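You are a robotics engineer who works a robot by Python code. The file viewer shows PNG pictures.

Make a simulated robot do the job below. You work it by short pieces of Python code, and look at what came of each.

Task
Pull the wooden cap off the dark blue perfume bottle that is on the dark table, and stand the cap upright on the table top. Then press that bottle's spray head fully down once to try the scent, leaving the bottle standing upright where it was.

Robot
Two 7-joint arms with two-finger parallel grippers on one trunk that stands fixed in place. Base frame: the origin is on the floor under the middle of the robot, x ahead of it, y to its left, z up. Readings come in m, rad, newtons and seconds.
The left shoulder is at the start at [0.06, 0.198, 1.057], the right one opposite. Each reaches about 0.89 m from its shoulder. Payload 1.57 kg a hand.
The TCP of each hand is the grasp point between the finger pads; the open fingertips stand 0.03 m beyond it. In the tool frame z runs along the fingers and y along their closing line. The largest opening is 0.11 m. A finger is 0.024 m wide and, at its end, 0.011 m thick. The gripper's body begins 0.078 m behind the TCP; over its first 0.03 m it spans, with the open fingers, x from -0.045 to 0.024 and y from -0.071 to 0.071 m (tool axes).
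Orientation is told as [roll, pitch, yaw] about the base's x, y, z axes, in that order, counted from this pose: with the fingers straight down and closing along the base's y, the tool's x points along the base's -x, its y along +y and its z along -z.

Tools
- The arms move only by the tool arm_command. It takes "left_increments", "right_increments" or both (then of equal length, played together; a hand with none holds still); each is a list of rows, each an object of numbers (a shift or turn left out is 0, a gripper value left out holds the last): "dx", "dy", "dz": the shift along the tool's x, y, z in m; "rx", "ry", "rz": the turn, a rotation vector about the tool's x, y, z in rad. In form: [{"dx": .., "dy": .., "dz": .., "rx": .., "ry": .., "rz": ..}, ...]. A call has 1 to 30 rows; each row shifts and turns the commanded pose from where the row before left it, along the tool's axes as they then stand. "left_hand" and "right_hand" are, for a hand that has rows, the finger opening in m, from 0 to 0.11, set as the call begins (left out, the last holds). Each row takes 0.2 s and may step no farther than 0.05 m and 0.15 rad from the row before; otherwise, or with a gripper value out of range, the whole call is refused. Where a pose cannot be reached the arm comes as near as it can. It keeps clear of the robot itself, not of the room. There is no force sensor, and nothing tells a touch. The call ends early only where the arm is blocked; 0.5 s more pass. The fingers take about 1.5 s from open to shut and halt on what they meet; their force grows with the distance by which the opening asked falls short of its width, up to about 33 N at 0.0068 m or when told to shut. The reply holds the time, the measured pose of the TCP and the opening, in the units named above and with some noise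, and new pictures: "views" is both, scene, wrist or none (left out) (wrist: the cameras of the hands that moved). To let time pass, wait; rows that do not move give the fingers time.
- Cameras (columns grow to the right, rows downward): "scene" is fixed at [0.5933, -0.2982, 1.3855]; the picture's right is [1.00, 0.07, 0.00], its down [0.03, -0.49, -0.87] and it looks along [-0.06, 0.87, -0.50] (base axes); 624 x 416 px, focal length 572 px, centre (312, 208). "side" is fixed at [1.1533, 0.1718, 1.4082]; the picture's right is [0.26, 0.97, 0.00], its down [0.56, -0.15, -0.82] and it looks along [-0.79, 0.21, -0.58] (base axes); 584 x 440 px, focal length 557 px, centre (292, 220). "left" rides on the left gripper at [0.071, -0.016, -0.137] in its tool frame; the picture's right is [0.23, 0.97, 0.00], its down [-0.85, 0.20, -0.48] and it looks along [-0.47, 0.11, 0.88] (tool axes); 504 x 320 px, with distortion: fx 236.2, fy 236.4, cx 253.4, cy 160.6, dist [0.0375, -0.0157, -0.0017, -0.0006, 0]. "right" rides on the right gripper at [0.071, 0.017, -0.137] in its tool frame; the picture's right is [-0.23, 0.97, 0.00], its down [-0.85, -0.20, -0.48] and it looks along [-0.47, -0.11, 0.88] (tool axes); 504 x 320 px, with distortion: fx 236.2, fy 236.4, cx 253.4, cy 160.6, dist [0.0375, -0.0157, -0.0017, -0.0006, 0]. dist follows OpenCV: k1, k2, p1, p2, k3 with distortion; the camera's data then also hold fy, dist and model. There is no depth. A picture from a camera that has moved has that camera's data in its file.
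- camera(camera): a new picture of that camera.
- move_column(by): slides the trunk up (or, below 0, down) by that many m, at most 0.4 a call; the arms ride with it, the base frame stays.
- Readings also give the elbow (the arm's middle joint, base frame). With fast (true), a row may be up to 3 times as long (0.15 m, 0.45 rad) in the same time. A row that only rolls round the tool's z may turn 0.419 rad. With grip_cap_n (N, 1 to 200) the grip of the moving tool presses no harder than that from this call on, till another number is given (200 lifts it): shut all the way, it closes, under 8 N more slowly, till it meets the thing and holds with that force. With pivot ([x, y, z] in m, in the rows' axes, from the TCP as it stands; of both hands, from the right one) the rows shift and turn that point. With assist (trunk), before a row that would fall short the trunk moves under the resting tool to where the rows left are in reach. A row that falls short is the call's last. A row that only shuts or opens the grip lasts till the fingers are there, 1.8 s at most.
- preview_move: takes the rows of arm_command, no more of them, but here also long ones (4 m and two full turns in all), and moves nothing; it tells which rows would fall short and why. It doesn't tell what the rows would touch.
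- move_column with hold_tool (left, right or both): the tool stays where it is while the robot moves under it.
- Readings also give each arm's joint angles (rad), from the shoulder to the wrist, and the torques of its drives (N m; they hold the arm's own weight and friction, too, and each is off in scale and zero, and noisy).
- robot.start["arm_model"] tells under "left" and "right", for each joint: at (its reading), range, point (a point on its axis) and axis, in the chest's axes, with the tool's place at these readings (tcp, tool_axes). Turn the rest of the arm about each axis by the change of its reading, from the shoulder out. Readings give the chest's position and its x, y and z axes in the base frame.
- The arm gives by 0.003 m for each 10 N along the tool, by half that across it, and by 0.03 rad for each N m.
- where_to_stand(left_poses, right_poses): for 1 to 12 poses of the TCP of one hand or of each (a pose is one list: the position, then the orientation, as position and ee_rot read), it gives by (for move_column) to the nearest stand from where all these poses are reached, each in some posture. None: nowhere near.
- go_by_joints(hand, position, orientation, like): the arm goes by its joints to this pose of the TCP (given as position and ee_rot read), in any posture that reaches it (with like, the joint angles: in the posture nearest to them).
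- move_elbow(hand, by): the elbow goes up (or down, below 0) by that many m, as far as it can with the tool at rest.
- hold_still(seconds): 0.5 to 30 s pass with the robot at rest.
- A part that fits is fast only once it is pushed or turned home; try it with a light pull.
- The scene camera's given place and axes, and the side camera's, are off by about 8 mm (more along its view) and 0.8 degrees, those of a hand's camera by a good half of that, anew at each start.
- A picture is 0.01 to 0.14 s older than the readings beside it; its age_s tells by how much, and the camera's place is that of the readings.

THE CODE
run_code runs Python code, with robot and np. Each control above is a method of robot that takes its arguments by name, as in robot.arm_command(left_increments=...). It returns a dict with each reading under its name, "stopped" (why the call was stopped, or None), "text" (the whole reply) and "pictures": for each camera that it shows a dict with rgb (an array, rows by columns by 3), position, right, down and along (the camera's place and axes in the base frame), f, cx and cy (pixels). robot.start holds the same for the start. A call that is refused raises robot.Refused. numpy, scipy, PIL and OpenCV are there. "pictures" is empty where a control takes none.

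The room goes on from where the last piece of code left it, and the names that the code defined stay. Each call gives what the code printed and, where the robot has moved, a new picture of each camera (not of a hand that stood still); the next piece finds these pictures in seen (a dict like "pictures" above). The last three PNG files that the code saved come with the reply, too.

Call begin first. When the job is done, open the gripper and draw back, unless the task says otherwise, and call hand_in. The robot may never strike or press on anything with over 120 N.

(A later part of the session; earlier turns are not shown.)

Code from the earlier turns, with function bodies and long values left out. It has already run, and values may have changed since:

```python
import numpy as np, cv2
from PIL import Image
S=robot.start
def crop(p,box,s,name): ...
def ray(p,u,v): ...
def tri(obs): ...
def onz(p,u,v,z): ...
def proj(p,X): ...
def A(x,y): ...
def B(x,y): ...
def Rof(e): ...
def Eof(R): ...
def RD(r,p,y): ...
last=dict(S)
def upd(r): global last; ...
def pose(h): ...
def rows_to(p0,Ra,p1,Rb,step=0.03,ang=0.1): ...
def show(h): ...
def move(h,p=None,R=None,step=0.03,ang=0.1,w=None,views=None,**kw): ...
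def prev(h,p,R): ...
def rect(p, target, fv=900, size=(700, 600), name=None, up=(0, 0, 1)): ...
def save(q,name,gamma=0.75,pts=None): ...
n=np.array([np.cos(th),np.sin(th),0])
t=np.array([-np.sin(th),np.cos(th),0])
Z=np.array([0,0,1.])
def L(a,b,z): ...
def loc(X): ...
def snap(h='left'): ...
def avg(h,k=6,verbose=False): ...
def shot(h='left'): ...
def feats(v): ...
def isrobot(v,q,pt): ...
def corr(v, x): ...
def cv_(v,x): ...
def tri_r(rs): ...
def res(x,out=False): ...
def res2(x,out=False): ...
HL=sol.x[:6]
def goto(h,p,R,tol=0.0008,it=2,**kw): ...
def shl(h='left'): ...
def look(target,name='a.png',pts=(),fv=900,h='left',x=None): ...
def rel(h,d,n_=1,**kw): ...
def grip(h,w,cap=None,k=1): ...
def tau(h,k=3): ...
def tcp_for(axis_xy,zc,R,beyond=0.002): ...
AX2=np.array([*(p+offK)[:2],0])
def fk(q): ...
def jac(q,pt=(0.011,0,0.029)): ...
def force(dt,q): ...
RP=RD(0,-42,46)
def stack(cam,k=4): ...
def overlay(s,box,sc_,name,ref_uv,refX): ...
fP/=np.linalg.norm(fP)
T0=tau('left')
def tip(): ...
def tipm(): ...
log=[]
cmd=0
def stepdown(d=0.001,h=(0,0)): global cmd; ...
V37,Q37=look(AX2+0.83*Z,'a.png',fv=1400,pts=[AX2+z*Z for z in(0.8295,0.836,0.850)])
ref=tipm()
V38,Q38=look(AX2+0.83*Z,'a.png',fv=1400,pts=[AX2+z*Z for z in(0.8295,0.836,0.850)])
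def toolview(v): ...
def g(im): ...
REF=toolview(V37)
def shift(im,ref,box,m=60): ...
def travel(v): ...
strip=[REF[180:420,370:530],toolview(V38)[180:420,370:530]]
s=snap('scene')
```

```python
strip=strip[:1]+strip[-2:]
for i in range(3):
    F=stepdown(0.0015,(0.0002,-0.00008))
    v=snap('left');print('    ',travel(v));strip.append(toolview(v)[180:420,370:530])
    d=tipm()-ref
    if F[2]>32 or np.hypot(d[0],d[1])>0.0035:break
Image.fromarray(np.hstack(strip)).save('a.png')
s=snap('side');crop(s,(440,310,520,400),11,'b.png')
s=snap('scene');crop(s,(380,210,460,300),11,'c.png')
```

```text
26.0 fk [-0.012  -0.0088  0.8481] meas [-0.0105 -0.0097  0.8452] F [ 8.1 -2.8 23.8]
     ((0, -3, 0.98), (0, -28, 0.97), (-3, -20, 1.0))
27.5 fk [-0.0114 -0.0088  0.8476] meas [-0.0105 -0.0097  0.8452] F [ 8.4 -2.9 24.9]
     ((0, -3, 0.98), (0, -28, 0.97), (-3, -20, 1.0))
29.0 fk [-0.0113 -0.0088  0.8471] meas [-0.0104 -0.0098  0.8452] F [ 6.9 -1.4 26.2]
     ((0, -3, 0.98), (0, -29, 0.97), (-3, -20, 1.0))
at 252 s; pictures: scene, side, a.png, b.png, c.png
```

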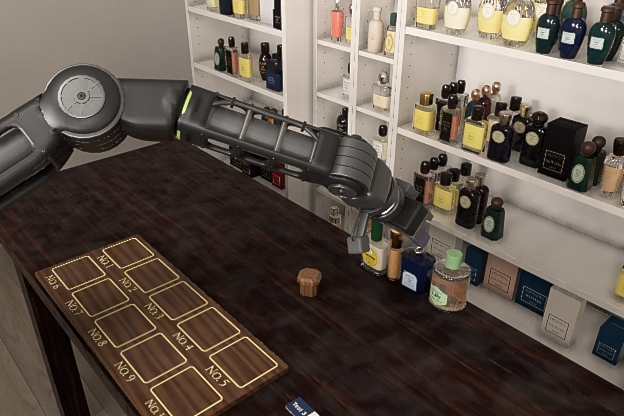

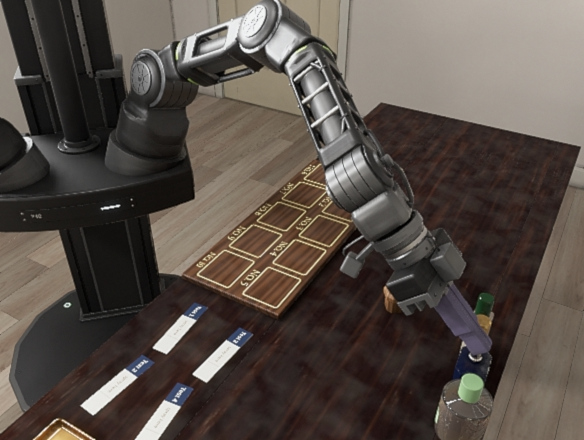

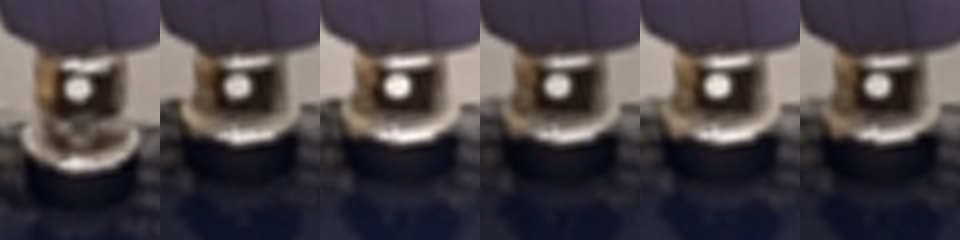

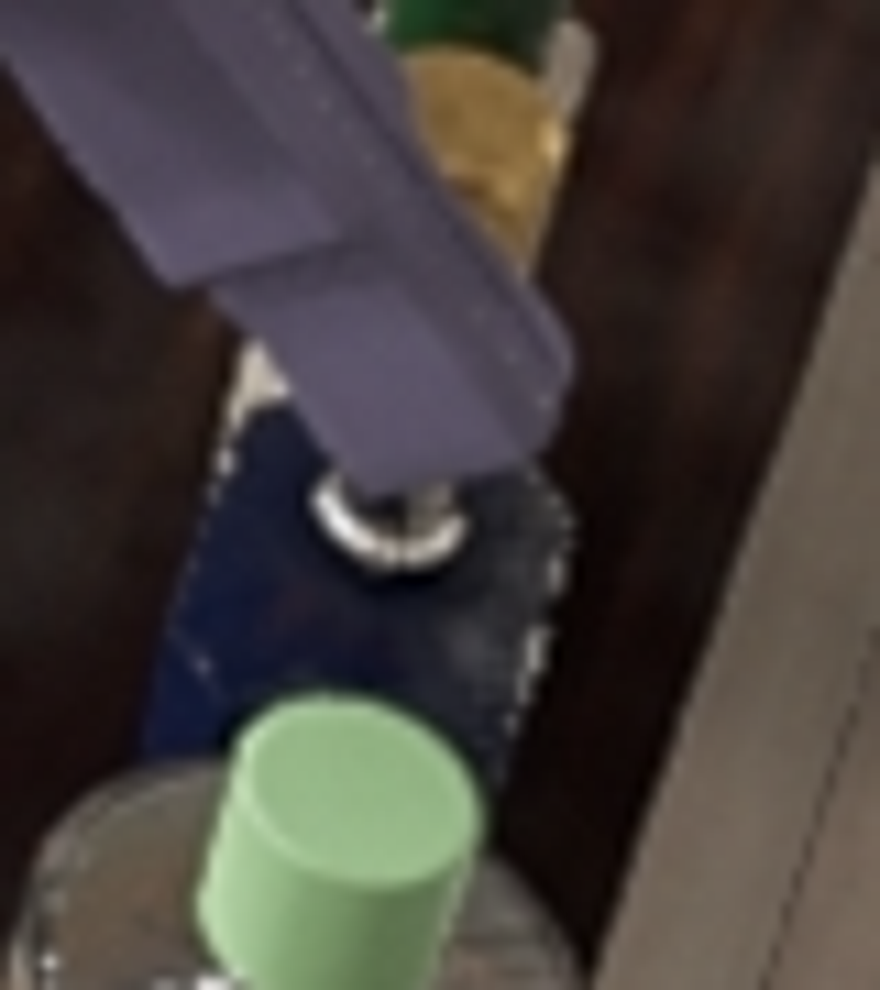

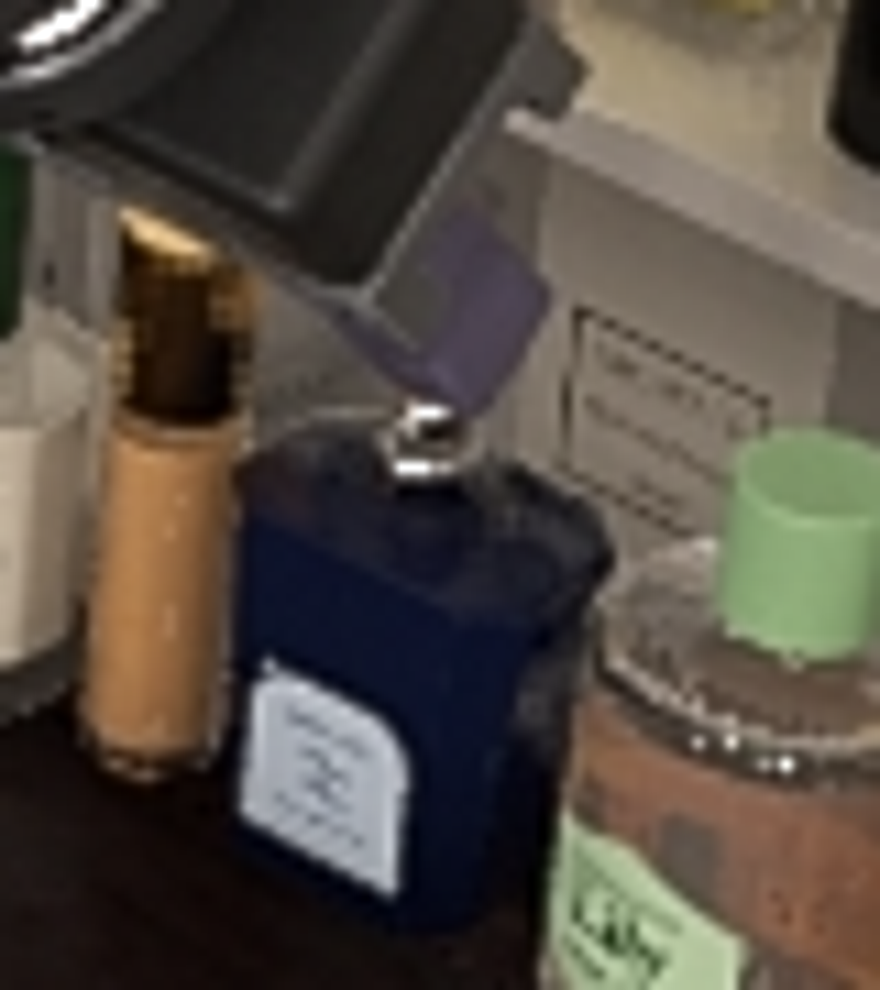

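```python
rel('left',0.015*Z-0.0011*n+0.0008*t,8);print(tipm())
v=snap('left');print(travel(v))
rel('left',0.018*Z,9);print(tipm())
rel('left',0.015*Z,3);shl()
V39,Q39=look(AX2+0.83*Z,'a.png',fv=1400)
s=snap('side');crop(s,(440,310,520,400),11,'b.png')
s=snap('scene');crop(s,(380,210,460,300),11,'c.png')
```

```text
[-0.0114 -0.0091  0.848 ]
((0, -2, 0.98), (0, -13, 0.99), (-1, -9, 0.99))
[-0.0098 -0.0081  0.8584]
left loc [-0.0224 -0.0066  0.903 ] rot [  0.1 -42.1  46. ] w 0.0 tau [-8.46, -13.97, 6.31, -7.66, -0.73, -0.47, -0.01] stop None
at 258 s; pictures: scene, left, side, a.png, b.png, c.png
```

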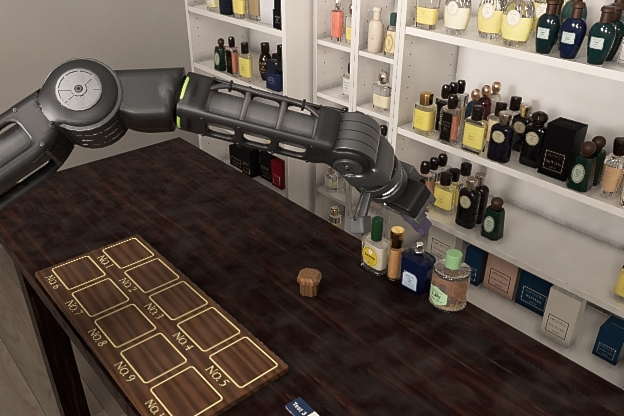

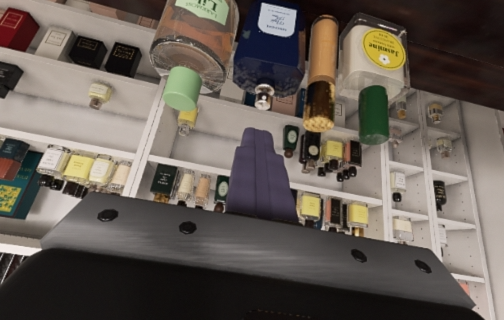

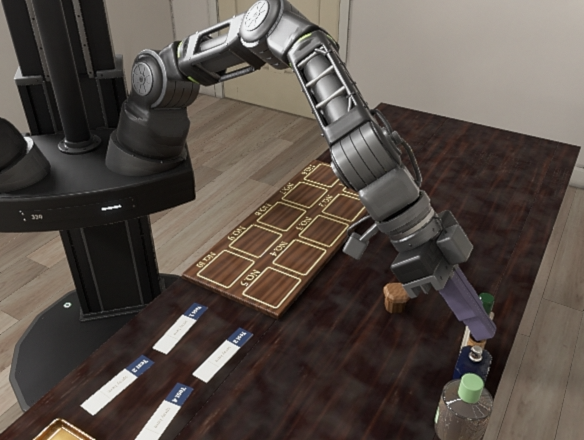

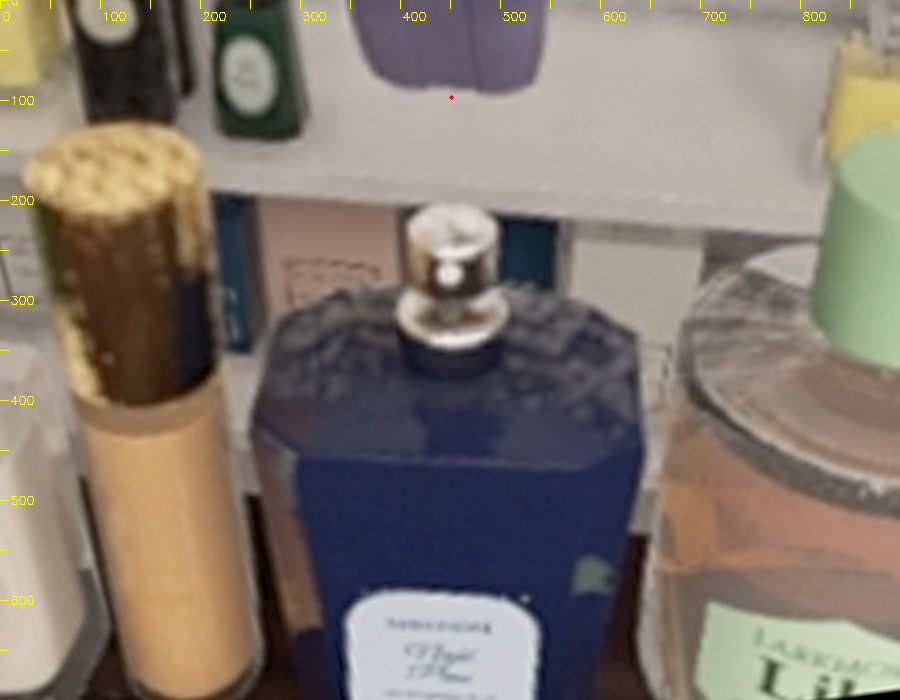

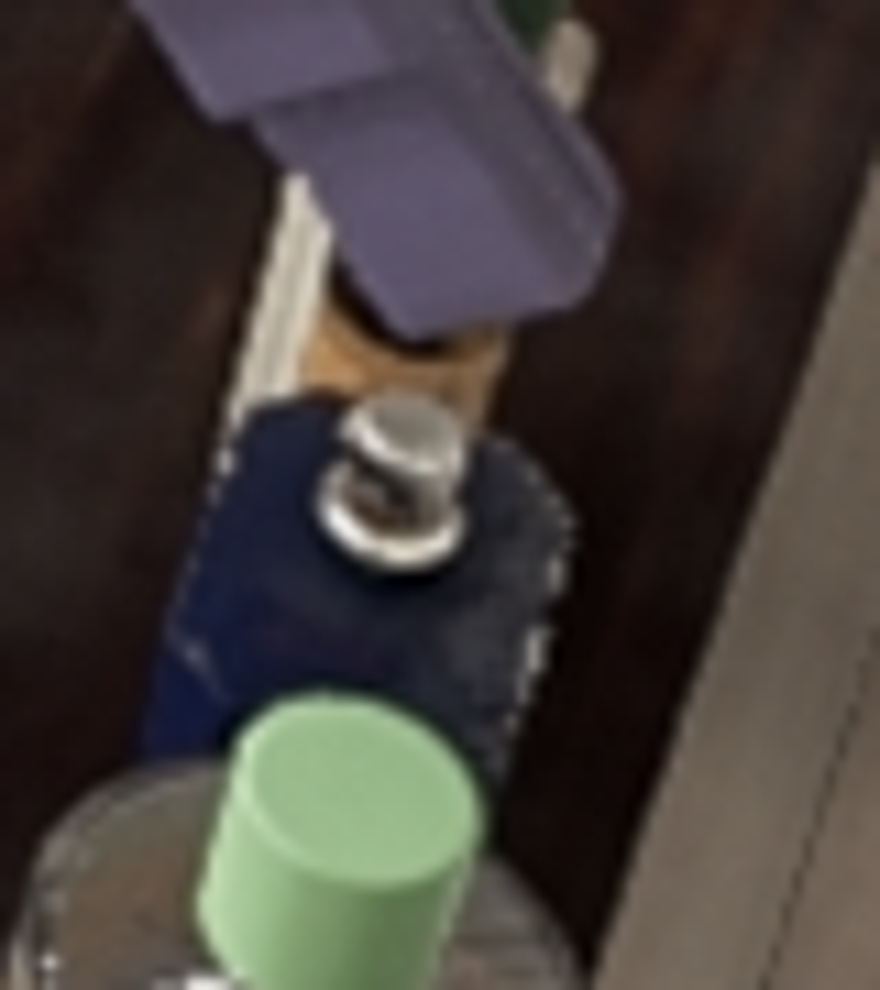

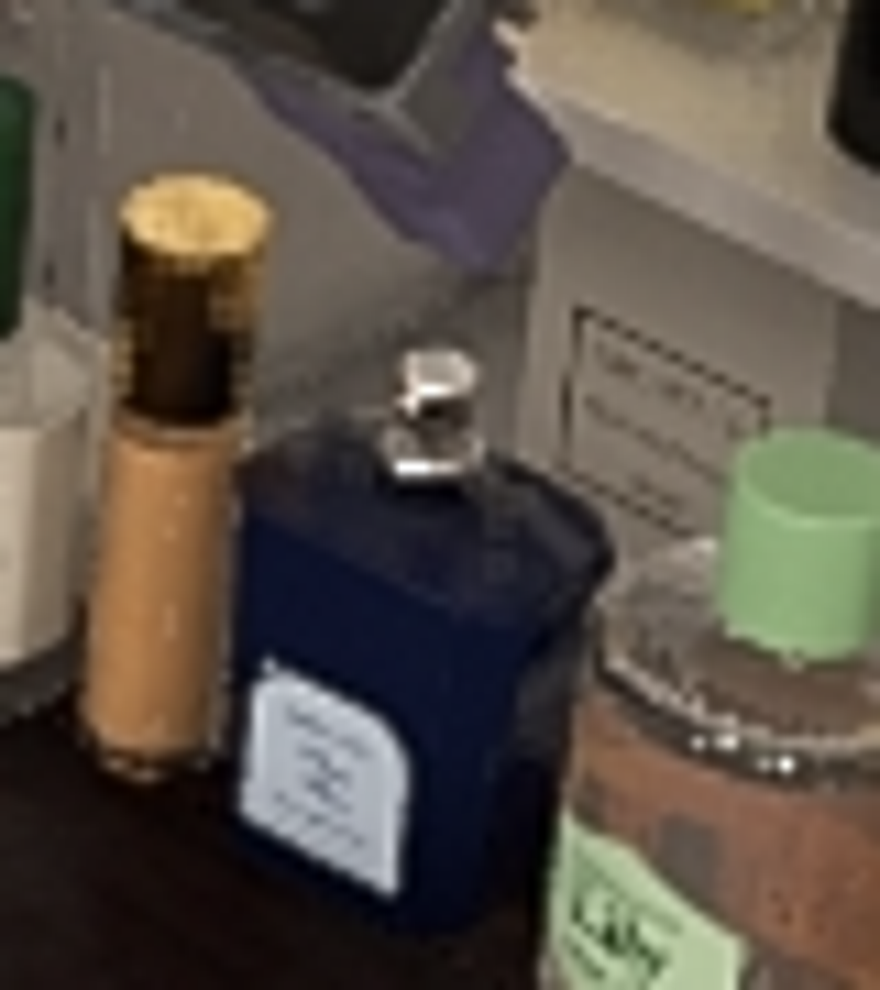

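```python
rel('left',-0.08*RP[:,2],4)
move('left',[0.48,0.38,1.03],RD(0,-30,25),w=0.11);show('left')
upd(robot.hold_still(seconds=2))
s1=snap('scene');s2=snap('side')
def cr(p,b,k):
    im=Image.fromarray(p['rgb']).crop(b);return np.array(im.resize((im.width*k,im.height*k),Image.BICUBIC))
Image.fromarray(np.vstack([cr(S['pictures']['scene'],(280,205,490,325),4),cr(s1,(280,205,490,325),4)])).save('a.png')
Image.fromarray(np.hstack([S['pictures']['side']['rgb'],s2['rgb']])).save('b.png')
```

```text
left t 261.2 pos [0.4777 0.3763 1.0293] rot [ -0.3 -30.4  25.2] w 0.1102 stopped None
   q [0.826, -0.258, 0.593, 1.997, -0.375, 0.77, 0.339] tau [-2.91, -5.31, 2.58, -9.57, -0.26, -0.77, 0.1] elbow [0.0411, 0.2559, 1.3055] chest z 0.9984
at 263 s; pictures: scene, left, side, a.png, b.png
```

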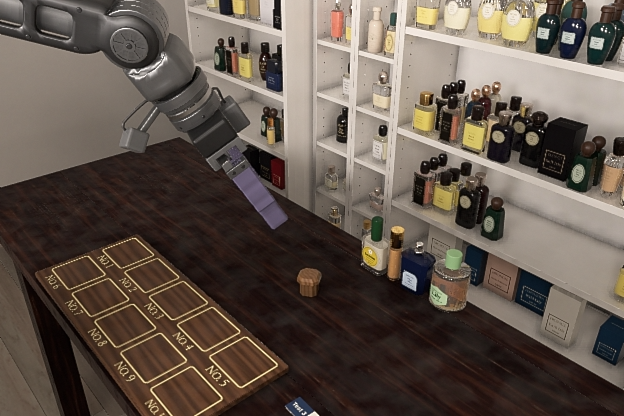

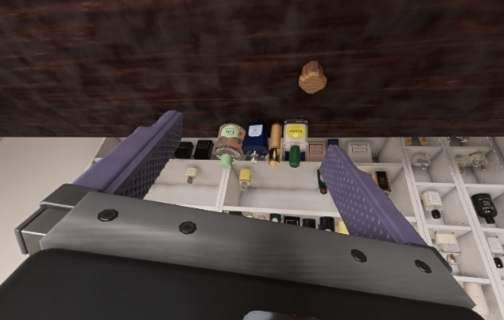

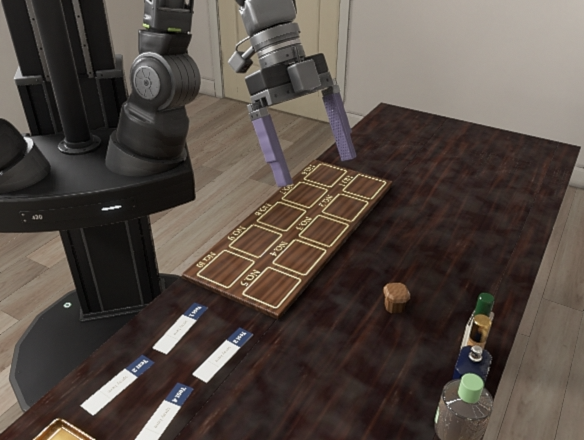

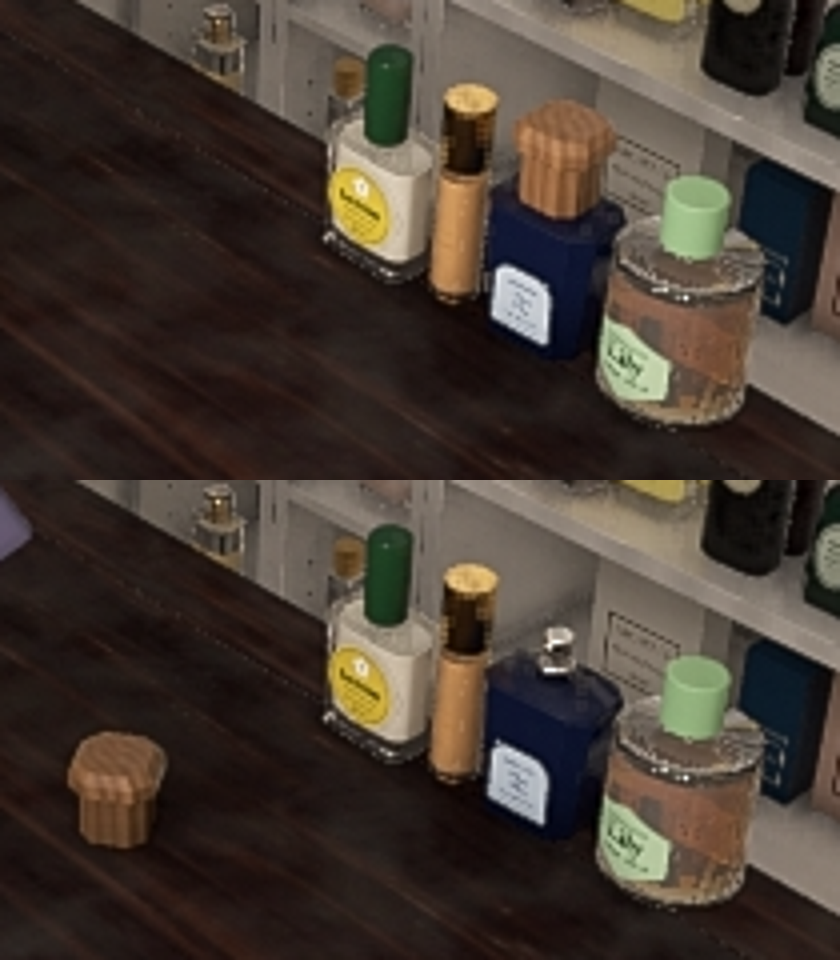

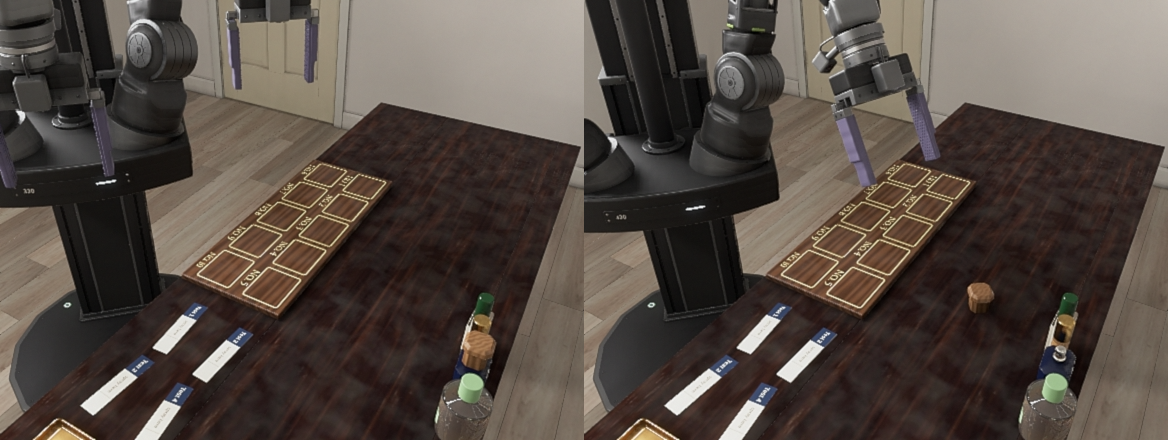

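Request:
hand_in()

```text
Handed in.
```

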